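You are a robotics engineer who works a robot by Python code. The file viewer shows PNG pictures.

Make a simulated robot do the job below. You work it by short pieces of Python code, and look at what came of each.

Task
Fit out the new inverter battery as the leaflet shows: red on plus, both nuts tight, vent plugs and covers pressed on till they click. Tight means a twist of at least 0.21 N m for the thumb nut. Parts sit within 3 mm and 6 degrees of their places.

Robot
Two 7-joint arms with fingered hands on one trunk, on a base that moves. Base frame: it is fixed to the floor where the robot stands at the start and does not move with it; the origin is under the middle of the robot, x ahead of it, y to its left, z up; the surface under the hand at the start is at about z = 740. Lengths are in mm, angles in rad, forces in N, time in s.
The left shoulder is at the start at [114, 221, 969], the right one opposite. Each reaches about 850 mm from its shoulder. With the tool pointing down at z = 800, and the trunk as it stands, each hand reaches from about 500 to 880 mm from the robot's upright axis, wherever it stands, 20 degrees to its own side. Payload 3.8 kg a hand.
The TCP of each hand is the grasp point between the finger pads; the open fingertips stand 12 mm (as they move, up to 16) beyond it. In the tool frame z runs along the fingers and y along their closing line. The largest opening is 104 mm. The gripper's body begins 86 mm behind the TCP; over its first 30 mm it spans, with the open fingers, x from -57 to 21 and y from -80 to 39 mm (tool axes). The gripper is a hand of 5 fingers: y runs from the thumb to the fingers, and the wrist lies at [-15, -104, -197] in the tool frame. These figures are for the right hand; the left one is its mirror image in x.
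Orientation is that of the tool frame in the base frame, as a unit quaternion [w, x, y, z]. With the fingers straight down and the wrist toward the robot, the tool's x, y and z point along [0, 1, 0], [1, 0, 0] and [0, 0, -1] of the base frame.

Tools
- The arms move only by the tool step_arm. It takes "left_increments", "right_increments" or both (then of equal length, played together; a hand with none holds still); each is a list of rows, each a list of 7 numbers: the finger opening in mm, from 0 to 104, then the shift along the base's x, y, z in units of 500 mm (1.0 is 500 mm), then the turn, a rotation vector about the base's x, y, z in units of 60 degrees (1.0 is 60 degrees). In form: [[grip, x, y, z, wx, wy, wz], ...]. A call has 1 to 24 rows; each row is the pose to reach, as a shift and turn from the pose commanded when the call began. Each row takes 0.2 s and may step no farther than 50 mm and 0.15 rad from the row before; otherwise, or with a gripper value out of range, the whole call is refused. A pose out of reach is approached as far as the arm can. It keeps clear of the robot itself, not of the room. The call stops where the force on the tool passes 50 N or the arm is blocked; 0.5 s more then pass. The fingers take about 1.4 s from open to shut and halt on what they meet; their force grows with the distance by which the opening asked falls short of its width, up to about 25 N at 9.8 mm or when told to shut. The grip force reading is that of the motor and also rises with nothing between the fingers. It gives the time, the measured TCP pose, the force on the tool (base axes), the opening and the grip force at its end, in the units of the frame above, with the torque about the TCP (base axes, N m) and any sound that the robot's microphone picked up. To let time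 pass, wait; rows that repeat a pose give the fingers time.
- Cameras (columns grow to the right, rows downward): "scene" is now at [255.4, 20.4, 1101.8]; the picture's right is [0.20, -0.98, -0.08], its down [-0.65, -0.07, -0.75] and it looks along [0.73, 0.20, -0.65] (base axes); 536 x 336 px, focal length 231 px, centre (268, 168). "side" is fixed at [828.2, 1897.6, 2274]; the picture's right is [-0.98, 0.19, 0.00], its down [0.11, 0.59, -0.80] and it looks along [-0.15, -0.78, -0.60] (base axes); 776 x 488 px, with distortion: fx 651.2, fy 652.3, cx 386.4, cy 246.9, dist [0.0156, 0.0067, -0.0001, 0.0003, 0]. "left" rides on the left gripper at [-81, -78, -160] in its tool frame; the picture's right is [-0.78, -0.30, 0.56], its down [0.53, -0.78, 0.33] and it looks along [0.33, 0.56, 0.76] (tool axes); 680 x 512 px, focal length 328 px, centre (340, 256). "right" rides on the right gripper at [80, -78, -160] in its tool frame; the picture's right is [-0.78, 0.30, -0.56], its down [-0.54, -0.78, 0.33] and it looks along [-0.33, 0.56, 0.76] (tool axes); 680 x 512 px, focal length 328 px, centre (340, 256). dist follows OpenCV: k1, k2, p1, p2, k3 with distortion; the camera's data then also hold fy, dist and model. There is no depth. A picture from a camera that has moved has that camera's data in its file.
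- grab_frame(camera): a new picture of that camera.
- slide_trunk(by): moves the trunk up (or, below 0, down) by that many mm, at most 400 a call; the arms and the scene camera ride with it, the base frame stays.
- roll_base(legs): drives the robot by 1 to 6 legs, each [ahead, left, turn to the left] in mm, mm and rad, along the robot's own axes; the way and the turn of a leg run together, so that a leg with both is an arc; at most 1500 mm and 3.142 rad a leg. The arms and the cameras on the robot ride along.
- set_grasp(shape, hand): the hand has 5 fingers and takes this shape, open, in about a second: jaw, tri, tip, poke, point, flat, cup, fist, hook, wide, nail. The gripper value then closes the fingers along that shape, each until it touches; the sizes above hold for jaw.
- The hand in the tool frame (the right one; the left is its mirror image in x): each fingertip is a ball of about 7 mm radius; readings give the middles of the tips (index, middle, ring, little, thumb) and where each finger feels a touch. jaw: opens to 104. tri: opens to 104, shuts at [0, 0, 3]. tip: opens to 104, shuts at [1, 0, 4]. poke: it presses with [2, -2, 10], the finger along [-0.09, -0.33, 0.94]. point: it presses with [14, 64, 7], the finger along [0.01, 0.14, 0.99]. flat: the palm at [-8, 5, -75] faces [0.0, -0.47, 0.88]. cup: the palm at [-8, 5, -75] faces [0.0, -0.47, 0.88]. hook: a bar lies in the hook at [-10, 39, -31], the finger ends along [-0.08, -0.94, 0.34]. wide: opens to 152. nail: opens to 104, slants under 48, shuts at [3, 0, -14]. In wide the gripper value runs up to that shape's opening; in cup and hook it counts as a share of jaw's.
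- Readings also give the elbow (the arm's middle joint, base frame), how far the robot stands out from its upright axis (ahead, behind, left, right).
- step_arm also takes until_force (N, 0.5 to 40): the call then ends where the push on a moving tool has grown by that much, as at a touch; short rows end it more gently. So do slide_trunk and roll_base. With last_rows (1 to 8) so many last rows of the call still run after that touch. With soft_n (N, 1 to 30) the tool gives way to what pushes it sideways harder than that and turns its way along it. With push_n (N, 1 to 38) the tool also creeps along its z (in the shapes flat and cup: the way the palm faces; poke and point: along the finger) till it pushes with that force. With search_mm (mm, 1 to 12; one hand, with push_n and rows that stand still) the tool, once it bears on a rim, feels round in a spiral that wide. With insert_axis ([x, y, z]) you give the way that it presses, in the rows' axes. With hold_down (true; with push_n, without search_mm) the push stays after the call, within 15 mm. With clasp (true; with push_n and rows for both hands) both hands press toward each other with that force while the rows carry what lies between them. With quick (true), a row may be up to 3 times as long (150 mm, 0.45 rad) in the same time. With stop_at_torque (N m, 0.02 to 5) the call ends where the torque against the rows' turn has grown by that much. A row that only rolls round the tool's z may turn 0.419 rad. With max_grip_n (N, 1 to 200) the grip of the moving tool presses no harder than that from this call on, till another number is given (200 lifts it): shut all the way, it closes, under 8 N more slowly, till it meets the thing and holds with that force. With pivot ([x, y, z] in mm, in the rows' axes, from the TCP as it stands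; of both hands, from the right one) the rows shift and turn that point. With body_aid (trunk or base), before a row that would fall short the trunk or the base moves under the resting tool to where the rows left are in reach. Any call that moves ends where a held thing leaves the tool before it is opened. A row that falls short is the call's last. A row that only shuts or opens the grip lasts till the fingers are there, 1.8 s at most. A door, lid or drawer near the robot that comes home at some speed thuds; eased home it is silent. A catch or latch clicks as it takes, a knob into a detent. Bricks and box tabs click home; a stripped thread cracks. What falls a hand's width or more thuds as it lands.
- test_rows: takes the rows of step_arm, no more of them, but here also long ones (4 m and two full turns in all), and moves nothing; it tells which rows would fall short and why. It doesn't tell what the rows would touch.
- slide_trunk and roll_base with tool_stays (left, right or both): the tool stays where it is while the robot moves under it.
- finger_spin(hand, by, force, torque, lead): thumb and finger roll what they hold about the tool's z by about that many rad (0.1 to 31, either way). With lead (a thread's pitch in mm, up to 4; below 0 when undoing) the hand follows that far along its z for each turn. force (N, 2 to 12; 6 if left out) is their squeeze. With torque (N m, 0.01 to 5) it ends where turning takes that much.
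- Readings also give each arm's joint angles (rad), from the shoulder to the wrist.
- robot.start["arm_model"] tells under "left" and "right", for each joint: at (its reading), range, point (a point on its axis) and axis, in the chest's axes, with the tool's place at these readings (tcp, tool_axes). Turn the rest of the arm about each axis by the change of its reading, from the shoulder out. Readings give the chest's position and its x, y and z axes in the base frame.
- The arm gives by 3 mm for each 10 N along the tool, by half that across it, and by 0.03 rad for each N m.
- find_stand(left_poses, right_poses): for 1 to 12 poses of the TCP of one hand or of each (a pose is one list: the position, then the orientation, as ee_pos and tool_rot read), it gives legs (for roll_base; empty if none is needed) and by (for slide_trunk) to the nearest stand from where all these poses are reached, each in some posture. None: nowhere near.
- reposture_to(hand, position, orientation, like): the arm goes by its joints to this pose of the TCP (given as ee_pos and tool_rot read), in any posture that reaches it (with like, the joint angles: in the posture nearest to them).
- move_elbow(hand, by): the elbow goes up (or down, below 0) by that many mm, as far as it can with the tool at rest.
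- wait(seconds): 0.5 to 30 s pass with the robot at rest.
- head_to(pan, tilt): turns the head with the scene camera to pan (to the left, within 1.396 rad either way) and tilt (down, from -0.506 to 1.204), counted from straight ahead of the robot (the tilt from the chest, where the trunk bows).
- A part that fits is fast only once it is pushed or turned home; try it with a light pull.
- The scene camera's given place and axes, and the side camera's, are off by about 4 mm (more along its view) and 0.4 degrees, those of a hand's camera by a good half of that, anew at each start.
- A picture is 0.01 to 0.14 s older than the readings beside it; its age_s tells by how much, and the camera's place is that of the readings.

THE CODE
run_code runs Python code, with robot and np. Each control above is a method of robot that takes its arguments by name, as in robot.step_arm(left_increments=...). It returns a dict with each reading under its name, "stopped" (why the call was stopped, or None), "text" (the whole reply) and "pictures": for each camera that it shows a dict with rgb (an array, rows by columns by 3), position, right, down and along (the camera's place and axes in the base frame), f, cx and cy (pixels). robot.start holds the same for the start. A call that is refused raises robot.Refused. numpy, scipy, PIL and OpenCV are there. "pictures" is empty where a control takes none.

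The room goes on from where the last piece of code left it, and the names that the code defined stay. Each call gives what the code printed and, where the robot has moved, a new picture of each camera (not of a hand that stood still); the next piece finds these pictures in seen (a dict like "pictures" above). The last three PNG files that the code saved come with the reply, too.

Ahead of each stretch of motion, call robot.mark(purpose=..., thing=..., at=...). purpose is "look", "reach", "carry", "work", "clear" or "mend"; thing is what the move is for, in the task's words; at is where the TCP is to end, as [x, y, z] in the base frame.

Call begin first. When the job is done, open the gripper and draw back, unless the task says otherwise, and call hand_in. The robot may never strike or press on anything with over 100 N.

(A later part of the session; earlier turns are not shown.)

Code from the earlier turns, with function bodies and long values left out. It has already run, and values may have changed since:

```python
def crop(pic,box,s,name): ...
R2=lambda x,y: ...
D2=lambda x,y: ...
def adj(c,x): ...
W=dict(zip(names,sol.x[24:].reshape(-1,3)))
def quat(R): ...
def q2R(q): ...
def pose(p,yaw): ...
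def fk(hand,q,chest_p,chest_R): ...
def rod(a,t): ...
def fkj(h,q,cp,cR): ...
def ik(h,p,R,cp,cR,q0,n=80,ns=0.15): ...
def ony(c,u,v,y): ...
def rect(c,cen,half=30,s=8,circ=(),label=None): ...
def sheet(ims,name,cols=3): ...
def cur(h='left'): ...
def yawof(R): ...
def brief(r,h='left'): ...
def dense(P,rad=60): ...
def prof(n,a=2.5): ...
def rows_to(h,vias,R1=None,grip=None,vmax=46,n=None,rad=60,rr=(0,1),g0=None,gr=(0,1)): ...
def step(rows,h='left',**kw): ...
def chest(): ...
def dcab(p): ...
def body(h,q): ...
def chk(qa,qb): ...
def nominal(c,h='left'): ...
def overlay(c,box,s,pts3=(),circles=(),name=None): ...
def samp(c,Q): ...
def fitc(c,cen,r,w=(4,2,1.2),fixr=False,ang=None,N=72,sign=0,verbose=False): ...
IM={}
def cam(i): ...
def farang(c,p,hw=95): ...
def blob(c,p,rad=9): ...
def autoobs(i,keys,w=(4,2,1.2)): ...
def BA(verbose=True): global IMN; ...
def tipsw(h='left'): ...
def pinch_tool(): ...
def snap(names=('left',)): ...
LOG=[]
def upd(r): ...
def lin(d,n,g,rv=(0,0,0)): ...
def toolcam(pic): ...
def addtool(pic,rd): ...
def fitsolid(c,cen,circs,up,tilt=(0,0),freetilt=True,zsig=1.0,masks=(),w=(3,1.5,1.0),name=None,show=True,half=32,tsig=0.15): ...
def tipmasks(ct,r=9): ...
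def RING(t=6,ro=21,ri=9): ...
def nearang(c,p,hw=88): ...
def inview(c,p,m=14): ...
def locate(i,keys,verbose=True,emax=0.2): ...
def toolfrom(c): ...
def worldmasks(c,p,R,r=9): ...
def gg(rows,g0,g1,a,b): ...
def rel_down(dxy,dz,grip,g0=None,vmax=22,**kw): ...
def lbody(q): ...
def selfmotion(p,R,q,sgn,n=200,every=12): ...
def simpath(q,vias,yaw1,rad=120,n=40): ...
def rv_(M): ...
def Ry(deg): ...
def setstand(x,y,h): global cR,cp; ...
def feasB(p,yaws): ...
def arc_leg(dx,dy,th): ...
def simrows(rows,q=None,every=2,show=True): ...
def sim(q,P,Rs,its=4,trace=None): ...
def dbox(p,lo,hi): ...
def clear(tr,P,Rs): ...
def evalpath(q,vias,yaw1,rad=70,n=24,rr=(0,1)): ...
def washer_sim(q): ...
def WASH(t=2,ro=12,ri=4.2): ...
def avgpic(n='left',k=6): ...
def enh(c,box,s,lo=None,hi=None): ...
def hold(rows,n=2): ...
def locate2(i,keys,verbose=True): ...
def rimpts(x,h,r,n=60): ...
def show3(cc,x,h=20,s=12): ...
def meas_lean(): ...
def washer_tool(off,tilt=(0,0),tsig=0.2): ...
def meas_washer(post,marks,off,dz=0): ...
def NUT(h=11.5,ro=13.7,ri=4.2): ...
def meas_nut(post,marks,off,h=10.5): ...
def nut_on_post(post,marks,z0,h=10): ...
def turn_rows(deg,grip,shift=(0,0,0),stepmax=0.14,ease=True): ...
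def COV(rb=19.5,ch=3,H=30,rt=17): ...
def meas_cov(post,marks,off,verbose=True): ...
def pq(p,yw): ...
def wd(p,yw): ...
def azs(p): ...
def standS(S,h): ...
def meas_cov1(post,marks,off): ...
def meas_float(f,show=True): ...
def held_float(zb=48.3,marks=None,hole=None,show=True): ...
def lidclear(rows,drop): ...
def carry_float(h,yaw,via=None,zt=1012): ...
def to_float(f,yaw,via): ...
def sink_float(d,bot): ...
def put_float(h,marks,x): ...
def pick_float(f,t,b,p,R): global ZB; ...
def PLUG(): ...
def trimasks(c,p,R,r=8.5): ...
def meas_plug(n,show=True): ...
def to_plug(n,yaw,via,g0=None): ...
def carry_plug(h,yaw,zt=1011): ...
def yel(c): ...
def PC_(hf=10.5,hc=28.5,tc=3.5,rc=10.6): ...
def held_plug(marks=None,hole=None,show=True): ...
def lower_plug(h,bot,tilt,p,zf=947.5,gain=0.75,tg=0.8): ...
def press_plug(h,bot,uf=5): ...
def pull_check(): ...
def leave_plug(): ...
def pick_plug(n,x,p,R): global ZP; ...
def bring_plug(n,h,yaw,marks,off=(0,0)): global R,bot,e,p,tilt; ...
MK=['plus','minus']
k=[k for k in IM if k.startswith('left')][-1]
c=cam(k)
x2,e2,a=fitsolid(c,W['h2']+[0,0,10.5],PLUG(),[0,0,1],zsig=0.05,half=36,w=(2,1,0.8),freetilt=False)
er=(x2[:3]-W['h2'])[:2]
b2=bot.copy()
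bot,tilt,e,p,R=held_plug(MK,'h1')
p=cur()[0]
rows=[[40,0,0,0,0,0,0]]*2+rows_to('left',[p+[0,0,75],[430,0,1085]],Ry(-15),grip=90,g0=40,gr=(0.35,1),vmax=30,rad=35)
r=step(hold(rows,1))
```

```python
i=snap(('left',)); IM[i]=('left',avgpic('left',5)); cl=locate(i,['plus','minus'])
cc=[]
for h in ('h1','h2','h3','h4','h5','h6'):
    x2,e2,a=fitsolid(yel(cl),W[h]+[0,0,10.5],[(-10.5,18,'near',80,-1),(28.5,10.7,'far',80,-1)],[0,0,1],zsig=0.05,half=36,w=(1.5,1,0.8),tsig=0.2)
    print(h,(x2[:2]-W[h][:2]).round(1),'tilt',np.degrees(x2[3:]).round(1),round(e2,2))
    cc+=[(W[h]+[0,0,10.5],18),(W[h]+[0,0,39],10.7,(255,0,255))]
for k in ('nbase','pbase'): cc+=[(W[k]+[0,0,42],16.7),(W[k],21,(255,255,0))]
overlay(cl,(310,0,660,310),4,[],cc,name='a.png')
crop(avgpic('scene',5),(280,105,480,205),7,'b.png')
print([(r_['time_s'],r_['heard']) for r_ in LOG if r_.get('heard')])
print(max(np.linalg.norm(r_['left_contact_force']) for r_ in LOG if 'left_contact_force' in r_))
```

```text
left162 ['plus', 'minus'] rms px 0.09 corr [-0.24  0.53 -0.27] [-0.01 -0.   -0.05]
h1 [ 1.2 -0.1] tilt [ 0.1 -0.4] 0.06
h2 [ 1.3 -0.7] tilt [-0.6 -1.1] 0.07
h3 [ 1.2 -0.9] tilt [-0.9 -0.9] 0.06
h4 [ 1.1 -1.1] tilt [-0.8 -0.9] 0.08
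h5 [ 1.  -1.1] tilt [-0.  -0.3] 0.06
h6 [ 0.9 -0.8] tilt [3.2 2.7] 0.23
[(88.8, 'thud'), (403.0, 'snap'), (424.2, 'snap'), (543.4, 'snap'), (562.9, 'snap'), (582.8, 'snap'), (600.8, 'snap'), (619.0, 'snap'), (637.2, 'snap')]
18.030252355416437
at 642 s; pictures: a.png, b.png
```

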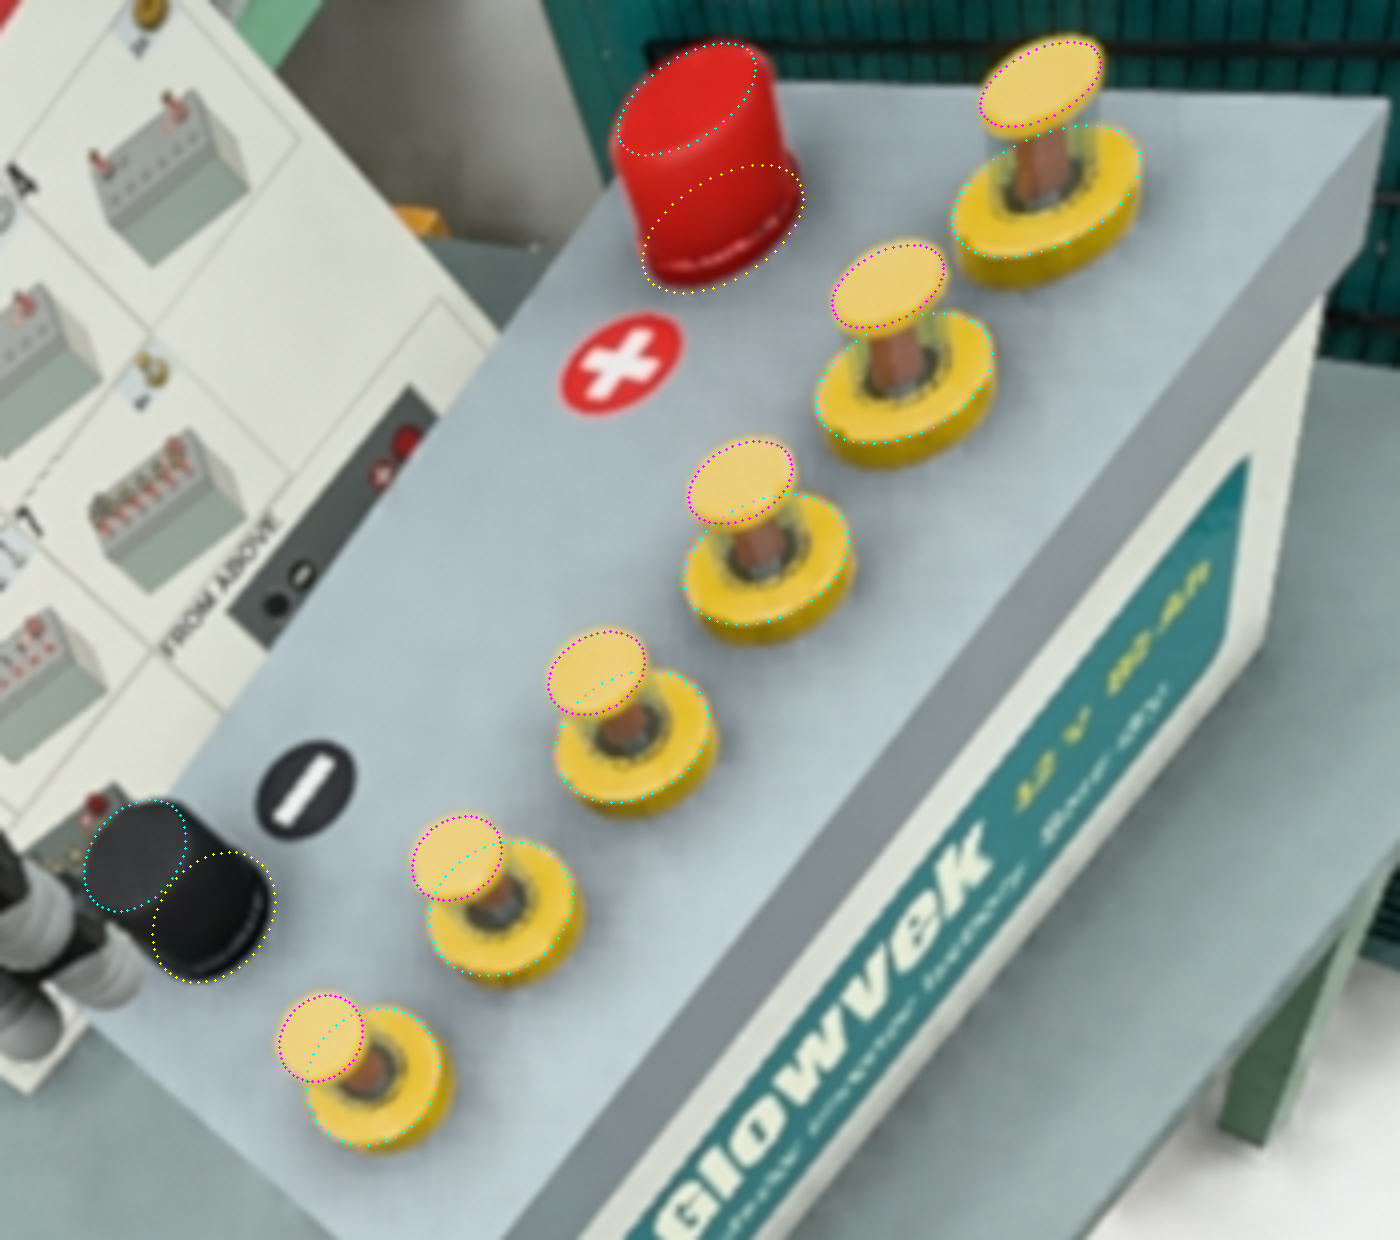

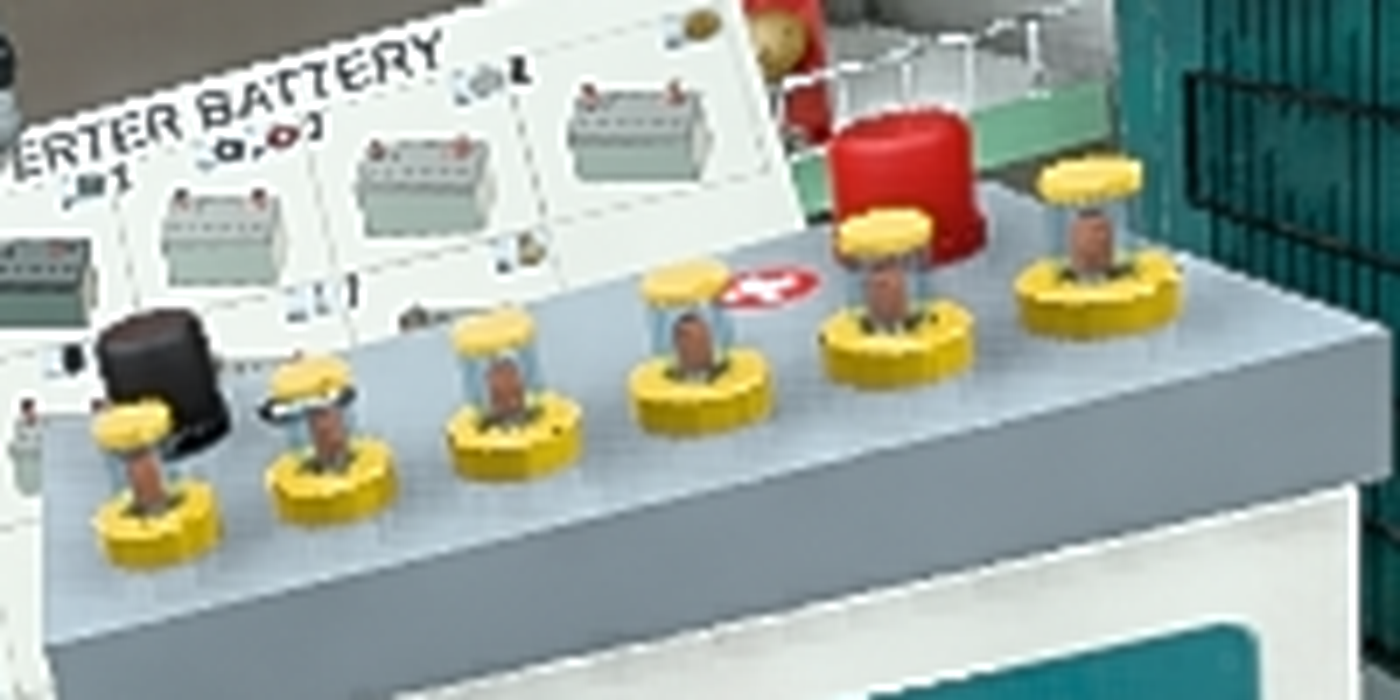

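Request:
hand_in()

```text
Handed in.
```

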